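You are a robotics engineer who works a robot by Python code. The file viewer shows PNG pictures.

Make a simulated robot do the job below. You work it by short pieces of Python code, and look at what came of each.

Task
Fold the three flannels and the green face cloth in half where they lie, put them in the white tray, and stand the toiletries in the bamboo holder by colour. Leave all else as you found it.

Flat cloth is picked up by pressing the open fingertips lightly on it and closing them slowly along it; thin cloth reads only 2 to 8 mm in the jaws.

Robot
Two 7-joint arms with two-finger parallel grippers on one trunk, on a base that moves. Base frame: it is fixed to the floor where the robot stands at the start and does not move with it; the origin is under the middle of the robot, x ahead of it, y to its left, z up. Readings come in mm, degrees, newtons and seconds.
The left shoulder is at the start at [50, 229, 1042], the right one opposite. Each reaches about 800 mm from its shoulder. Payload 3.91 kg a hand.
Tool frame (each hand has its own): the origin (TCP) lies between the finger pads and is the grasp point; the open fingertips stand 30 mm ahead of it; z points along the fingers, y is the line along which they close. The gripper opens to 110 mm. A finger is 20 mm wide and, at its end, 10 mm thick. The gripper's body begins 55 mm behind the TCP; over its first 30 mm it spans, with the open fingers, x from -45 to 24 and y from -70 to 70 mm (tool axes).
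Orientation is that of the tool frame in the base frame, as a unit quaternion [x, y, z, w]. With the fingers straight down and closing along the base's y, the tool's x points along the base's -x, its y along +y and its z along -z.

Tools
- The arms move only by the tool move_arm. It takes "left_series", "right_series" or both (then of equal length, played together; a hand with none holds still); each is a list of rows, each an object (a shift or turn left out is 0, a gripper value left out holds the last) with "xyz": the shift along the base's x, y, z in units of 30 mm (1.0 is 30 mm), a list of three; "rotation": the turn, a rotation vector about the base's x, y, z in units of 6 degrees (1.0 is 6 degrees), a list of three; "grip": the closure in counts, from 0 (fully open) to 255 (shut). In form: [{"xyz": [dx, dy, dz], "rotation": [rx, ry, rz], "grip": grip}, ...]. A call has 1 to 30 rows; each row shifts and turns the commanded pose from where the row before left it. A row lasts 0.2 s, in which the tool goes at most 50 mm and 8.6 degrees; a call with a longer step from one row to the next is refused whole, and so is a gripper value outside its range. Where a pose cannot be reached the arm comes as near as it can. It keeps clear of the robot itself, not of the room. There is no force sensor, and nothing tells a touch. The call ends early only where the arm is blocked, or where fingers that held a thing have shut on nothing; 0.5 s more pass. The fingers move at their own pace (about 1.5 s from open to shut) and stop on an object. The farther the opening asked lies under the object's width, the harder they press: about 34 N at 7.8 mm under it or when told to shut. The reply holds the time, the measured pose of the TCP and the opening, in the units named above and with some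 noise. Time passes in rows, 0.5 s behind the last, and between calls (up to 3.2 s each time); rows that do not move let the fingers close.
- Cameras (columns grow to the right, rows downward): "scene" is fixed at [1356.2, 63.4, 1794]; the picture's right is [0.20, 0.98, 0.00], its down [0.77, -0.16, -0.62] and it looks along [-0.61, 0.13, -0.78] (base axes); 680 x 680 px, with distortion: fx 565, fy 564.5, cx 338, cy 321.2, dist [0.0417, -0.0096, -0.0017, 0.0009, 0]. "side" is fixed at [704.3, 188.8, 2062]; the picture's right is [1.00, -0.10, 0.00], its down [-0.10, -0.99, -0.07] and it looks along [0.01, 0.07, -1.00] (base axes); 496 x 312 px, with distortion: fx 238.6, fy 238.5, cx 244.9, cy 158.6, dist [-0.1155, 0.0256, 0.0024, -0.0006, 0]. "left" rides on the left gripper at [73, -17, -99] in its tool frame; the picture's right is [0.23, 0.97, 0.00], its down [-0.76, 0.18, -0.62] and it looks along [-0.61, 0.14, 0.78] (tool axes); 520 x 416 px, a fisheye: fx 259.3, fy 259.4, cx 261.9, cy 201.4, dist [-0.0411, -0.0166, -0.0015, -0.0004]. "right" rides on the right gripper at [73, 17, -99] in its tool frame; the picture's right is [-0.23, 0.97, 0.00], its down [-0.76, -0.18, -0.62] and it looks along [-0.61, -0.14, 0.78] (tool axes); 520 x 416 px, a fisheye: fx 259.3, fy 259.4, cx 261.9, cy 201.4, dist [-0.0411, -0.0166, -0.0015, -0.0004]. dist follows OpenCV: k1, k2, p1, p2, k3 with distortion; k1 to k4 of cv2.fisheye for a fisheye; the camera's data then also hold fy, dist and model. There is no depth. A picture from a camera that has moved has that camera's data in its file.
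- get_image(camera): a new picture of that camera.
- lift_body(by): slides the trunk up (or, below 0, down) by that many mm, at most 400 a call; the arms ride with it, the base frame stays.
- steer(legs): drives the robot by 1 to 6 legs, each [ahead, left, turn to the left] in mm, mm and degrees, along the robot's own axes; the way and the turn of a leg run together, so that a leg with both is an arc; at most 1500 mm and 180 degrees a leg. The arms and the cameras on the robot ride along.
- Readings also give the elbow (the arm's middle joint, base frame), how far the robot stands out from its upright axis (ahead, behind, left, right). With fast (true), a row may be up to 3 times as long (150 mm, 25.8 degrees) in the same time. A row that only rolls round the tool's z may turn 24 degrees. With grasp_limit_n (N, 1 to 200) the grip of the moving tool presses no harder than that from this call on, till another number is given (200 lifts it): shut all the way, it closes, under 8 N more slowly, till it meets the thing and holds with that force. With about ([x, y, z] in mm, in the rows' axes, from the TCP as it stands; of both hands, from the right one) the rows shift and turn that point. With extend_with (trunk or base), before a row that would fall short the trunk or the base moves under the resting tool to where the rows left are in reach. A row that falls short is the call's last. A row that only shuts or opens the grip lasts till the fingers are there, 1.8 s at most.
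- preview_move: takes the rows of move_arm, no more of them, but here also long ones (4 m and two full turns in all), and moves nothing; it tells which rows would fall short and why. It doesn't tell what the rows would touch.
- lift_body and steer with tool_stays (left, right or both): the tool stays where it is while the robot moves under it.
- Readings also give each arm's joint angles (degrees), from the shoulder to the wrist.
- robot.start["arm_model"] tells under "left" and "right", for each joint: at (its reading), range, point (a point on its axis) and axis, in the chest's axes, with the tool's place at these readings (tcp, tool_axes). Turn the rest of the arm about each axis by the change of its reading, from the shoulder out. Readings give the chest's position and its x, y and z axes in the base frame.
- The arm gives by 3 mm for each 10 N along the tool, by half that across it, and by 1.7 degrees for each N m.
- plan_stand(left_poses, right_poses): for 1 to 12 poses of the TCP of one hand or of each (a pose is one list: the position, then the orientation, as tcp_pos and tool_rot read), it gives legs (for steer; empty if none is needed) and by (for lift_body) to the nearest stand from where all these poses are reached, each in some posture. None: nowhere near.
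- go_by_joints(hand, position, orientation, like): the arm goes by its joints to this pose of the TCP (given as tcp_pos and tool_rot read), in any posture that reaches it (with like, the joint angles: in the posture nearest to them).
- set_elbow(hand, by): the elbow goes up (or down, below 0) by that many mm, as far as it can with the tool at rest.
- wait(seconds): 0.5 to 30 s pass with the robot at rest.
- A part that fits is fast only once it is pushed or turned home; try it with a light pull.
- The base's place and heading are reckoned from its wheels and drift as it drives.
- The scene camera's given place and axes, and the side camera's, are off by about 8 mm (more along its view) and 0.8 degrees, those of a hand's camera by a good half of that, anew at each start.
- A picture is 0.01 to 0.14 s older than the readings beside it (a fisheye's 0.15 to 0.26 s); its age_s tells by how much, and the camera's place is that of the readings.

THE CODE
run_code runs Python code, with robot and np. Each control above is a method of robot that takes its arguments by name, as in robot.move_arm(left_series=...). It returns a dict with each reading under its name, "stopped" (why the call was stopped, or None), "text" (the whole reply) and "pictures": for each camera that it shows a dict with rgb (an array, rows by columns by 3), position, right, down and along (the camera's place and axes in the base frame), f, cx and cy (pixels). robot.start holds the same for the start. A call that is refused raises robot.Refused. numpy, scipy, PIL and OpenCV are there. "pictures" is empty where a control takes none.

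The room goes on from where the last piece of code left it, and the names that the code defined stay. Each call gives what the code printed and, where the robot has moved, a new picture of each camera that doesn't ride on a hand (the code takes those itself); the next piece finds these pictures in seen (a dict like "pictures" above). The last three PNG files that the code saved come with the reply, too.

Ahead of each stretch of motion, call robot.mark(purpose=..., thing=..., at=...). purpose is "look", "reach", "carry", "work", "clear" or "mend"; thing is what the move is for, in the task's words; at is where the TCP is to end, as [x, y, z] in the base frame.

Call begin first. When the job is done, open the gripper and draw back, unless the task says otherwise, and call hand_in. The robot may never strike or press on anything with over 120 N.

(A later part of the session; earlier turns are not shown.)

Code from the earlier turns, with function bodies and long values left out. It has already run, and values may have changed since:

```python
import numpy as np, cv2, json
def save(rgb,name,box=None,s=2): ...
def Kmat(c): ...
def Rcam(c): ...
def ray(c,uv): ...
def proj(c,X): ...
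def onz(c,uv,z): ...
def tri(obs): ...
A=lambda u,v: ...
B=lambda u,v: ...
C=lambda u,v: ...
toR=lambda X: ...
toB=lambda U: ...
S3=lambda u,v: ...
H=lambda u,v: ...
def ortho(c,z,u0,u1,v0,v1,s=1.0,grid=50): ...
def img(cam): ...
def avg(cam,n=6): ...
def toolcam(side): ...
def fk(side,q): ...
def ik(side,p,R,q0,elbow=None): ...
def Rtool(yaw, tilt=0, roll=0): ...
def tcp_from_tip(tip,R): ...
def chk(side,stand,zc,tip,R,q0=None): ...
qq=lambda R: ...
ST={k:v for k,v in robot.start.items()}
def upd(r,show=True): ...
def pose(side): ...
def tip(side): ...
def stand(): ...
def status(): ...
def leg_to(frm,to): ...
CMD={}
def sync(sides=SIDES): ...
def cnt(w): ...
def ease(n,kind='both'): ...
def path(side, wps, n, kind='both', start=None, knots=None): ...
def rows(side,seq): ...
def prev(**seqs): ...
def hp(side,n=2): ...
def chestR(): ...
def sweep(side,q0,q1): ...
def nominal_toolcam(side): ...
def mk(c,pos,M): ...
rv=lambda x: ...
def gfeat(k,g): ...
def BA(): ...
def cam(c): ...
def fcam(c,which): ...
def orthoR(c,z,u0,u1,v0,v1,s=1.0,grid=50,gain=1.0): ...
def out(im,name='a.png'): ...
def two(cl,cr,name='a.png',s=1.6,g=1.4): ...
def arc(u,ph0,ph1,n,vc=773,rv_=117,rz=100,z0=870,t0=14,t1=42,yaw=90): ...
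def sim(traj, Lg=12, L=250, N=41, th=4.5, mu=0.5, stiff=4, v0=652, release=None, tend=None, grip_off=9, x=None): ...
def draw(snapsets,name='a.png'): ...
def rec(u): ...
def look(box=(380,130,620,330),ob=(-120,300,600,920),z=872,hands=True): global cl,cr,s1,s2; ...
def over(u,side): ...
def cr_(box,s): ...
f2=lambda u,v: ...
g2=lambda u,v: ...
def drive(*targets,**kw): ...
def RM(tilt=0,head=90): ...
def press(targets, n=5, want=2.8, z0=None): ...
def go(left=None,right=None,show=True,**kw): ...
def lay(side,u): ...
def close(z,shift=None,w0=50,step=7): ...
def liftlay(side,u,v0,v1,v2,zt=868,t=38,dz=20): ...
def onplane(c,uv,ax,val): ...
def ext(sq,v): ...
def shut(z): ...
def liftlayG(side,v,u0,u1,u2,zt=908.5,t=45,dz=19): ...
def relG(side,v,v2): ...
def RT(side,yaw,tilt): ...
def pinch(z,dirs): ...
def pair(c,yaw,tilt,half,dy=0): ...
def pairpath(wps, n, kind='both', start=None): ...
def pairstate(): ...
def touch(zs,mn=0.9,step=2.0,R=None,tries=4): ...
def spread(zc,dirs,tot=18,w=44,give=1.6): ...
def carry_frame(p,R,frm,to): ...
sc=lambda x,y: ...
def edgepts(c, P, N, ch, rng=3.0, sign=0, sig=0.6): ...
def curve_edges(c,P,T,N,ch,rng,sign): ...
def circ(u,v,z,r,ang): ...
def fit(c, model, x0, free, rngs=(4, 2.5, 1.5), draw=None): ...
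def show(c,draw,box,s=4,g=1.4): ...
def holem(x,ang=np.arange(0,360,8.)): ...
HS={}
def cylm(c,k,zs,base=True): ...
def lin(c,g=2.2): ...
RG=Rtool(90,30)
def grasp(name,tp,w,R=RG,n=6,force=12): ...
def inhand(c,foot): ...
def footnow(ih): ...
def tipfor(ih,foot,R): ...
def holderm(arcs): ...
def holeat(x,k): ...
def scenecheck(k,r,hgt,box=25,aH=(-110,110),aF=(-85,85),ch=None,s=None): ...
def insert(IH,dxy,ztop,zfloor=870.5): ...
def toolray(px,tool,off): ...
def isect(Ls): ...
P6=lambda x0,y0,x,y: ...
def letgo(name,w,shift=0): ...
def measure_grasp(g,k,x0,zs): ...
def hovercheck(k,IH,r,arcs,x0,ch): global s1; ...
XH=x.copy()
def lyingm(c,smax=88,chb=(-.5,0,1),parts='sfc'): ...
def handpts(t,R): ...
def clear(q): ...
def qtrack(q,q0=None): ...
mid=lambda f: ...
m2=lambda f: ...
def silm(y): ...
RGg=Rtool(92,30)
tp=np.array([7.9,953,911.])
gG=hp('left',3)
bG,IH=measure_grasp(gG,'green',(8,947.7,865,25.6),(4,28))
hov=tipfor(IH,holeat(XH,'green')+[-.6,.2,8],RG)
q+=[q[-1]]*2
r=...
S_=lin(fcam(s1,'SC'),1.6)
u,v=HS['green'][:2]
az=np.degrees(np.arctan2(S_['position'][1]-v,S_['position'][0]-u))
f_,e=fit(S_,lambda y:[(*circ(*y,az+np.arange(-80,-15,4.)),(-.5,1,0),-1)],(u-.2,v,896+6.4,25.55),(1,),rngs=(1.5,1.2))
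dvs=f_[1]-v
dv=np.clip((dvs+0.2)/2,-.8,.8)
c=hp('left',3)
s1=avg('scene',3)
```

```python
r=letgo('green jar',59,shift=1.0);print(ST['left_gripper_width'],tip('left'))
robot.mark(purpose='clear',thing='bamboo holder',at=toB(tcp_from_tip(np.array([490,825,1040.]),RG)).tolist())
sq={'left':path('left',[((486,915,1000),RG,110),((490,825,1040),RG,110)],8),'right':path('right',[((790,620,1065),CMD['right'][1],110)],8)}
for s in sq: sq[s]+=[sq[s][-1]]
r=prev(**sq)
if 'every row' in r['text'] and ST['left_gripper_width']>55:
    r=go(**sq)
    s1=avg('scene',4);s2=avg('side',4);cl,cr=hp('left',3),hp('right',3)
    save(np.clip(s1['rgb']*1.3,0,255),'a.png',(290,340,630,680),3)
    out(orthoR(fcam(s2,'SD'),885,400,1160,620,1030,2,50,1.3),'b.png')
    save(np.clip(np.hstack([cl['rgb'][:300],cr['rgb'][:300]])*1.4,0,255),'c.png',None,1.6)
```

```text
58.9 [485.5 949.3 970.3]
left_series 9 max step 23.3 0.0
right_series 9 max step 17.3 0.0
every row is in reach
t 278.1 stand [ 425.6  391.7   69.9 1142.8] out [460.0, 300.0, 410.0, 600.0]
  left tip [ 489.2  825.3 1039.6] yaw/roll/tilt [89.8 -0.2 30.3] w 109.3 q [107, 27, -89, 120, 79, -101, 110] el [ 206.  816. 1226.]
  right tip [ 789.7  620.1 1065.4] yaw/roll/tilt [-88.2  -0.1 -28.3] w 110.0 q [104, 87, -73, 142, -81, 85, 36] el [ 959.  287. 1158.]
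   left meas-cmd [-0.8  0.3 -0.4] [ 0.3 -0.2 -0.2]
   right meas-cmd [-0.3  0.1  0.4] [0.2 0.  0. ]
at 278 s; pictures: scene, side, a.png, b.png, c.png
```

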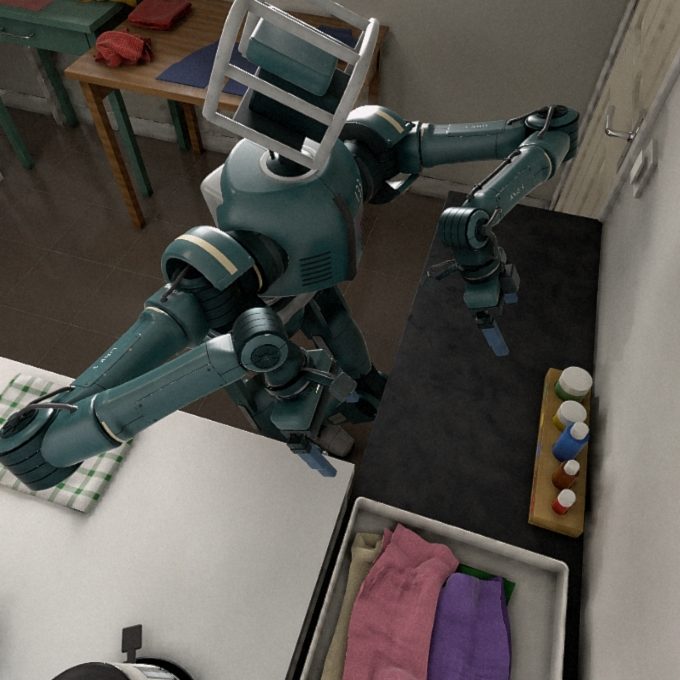

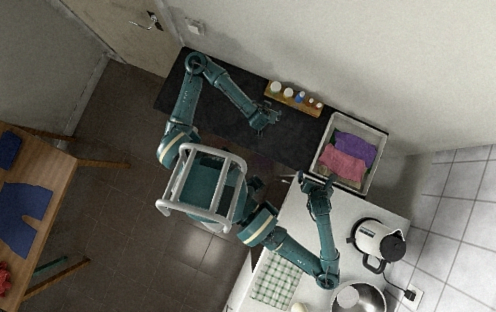

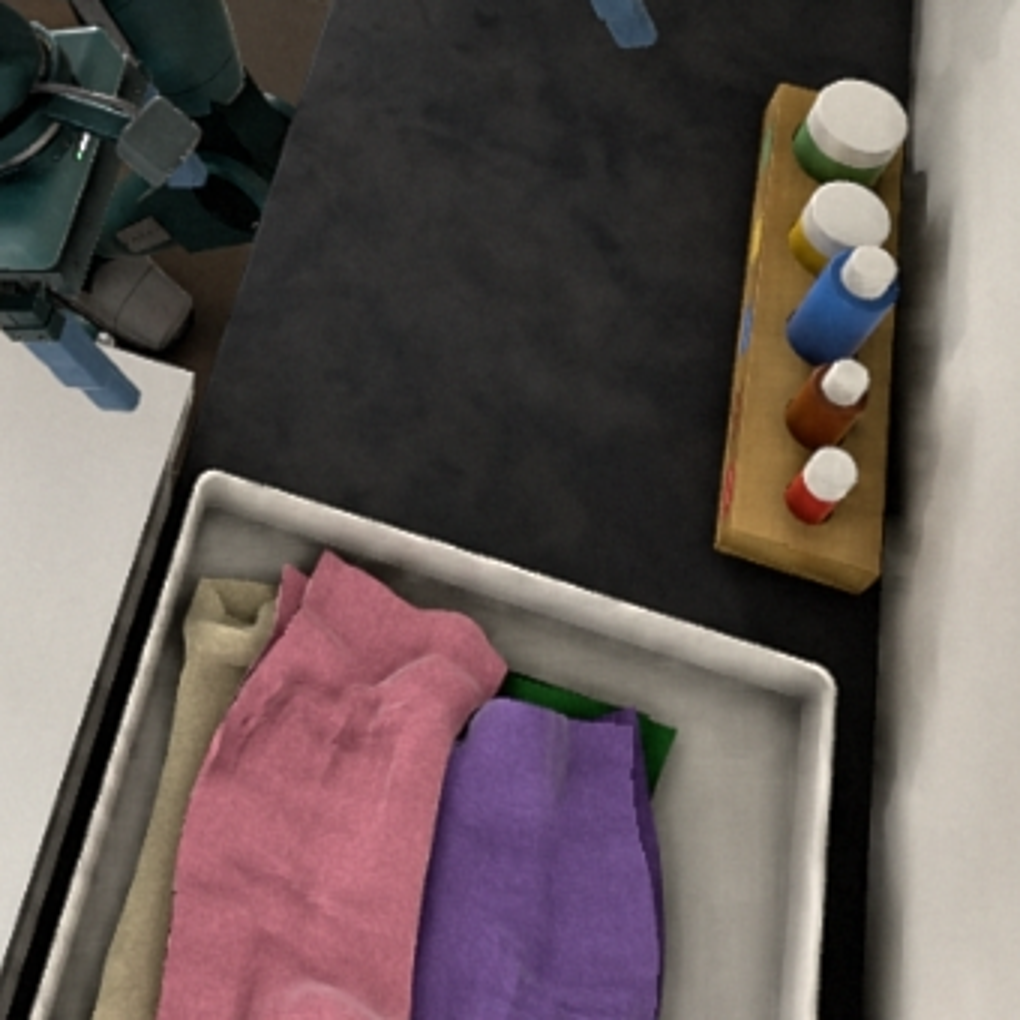

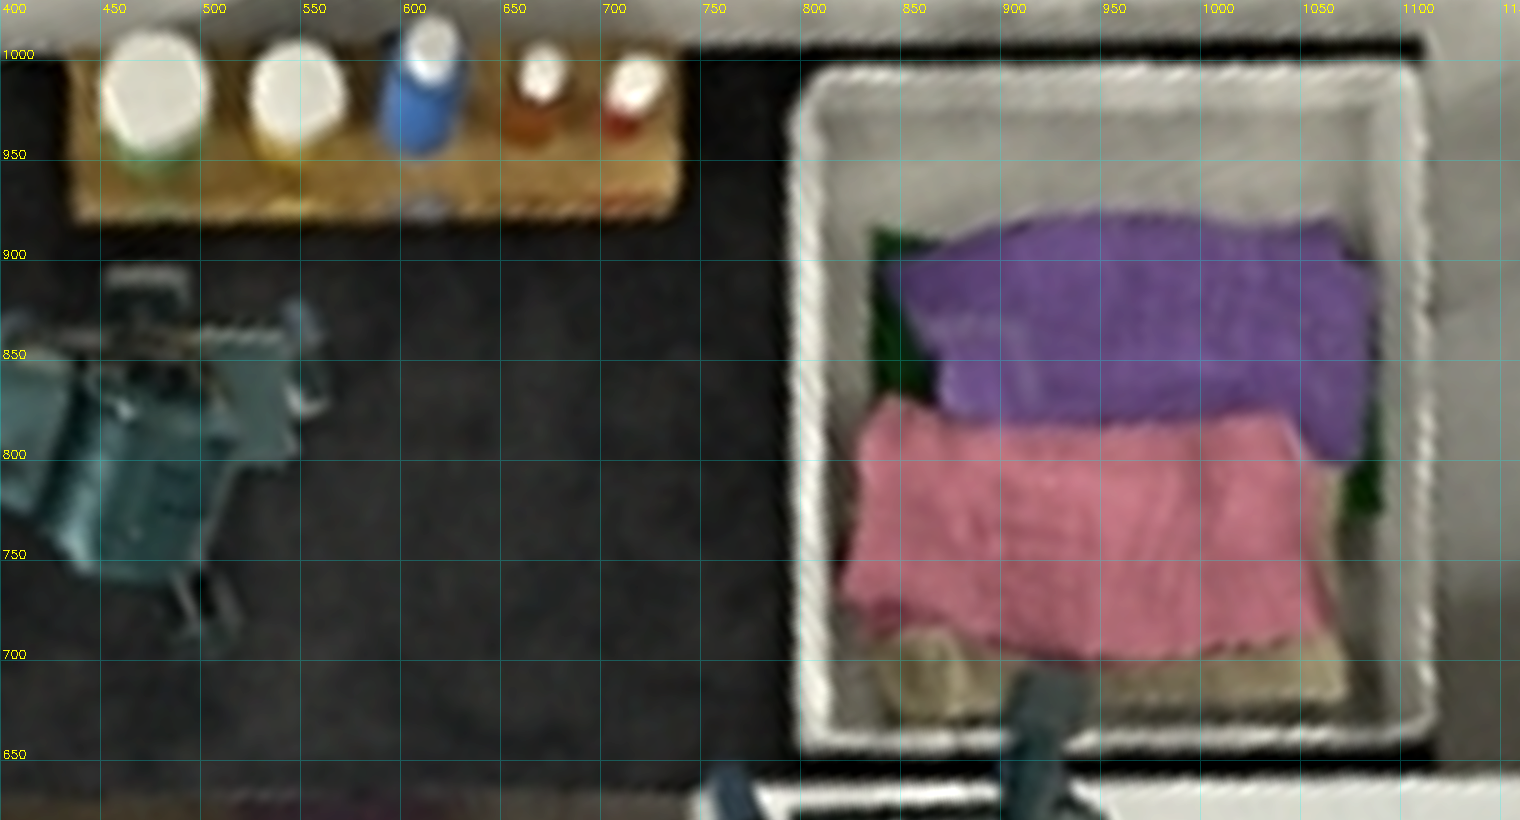

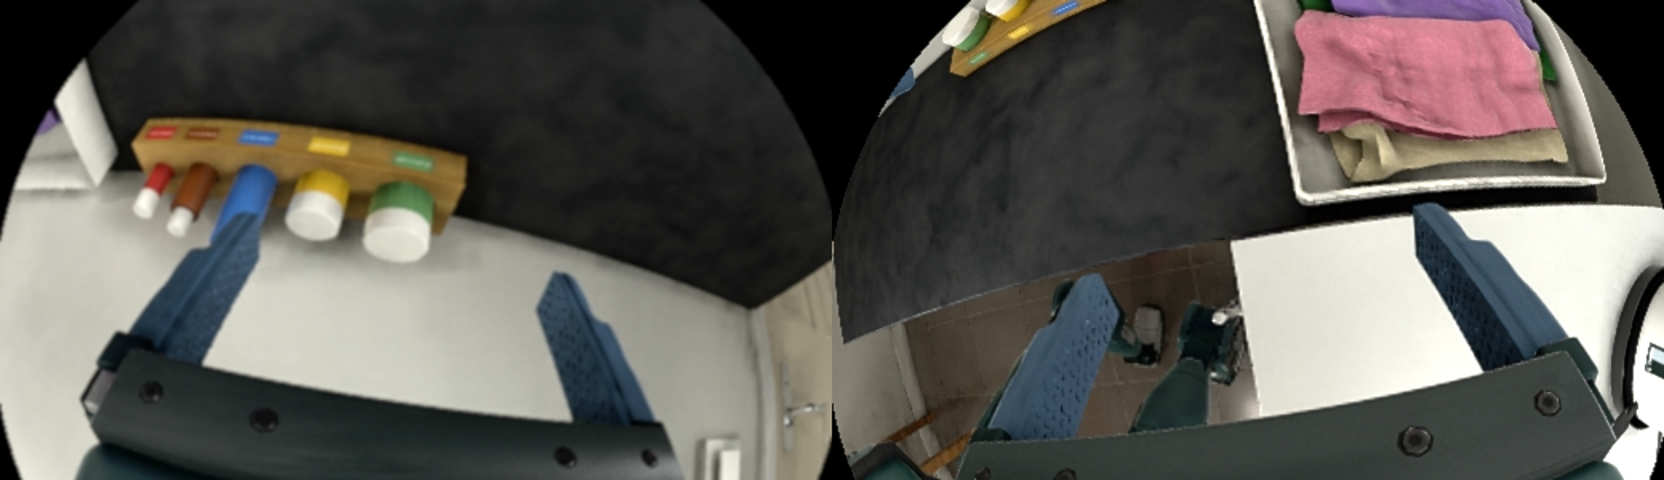

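```python
p0=robot.start['pictures']
save(np.clip(np.hstack([p0['side']['rgb'],s2['rgb']])*1.15,0,255),'a.png',None,1.65)
save(np.clip(np.hstack([p0['scene']['rgb'],s1['rgb']])*1.15,0,255),'b.png',None,1.2)
```

```text
at 278 s; pictures: a.png, b.png
```

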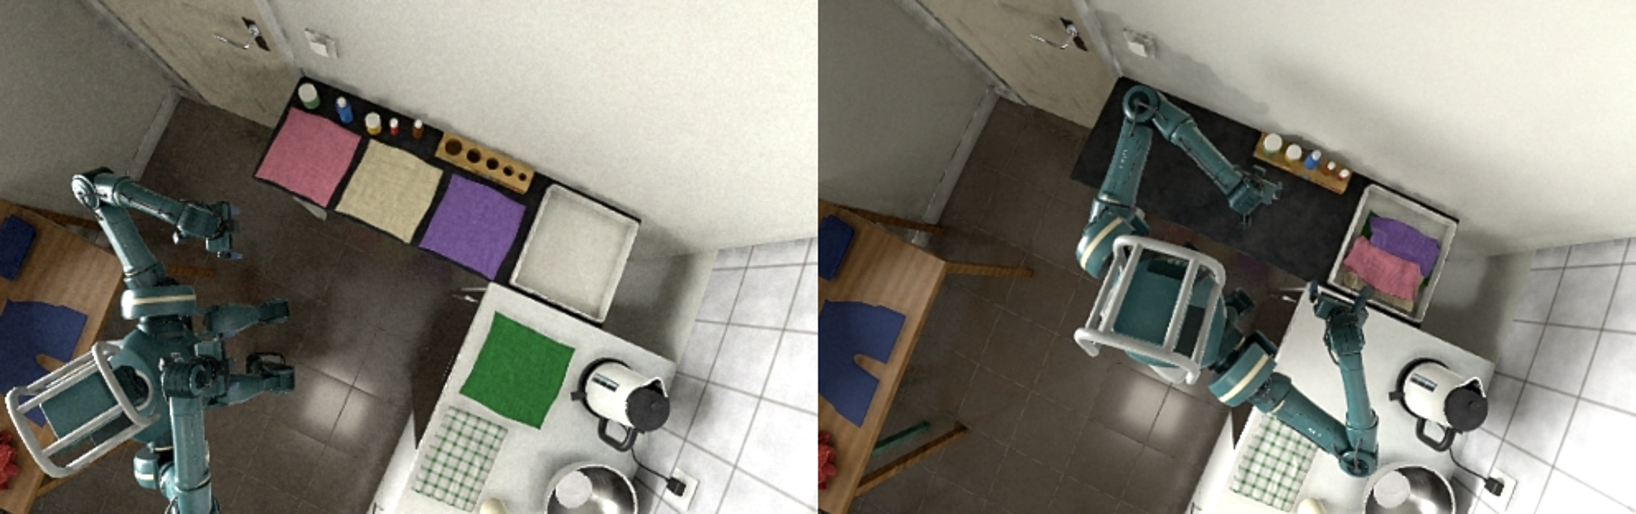

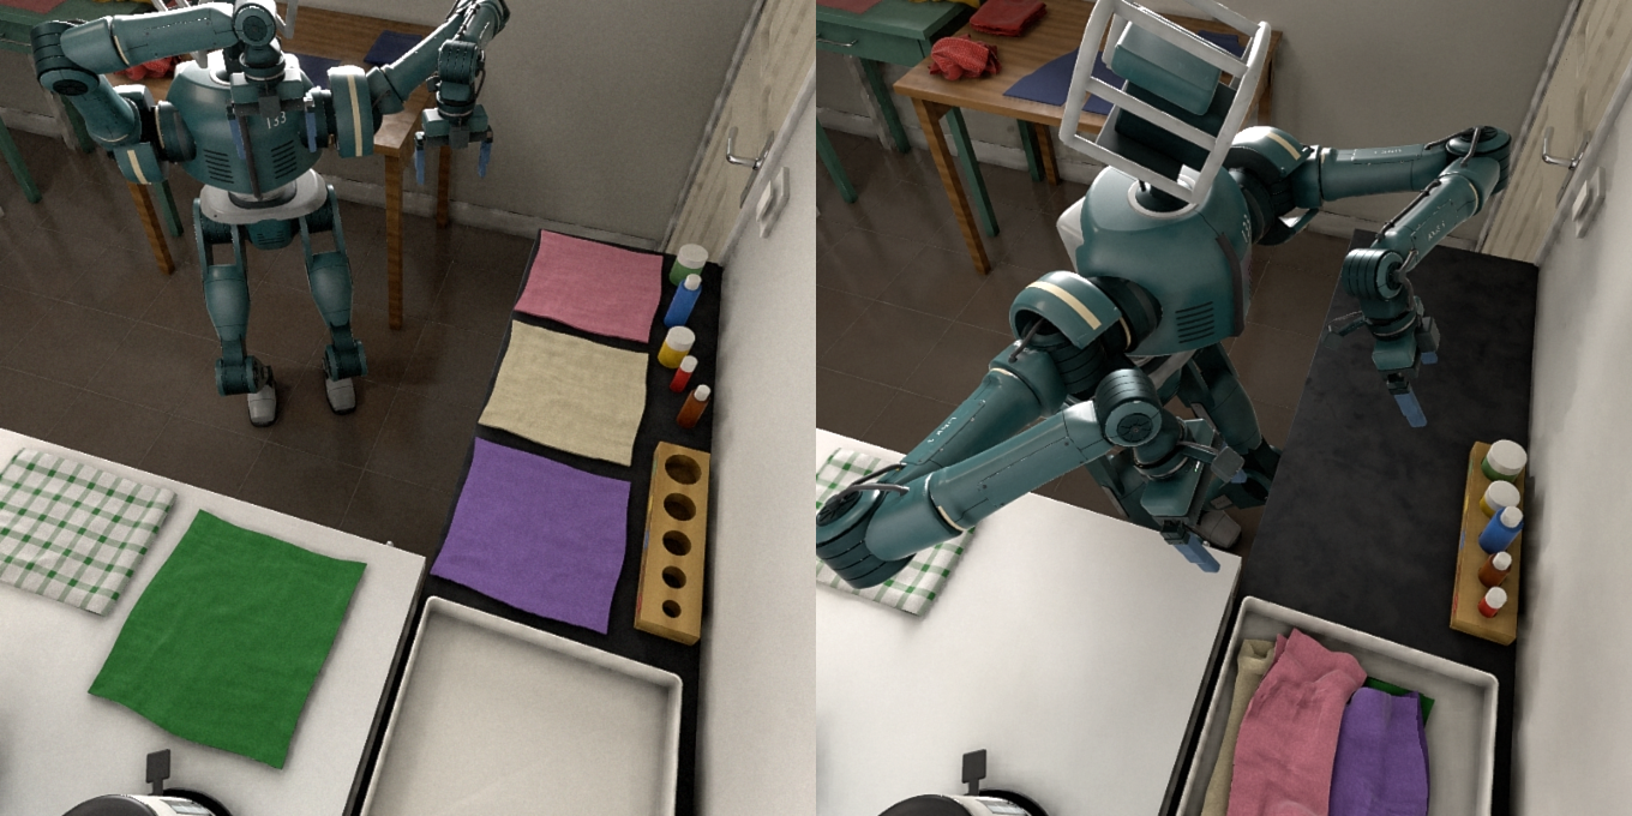

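Request:
hand_in()

```text
Handed in.
```

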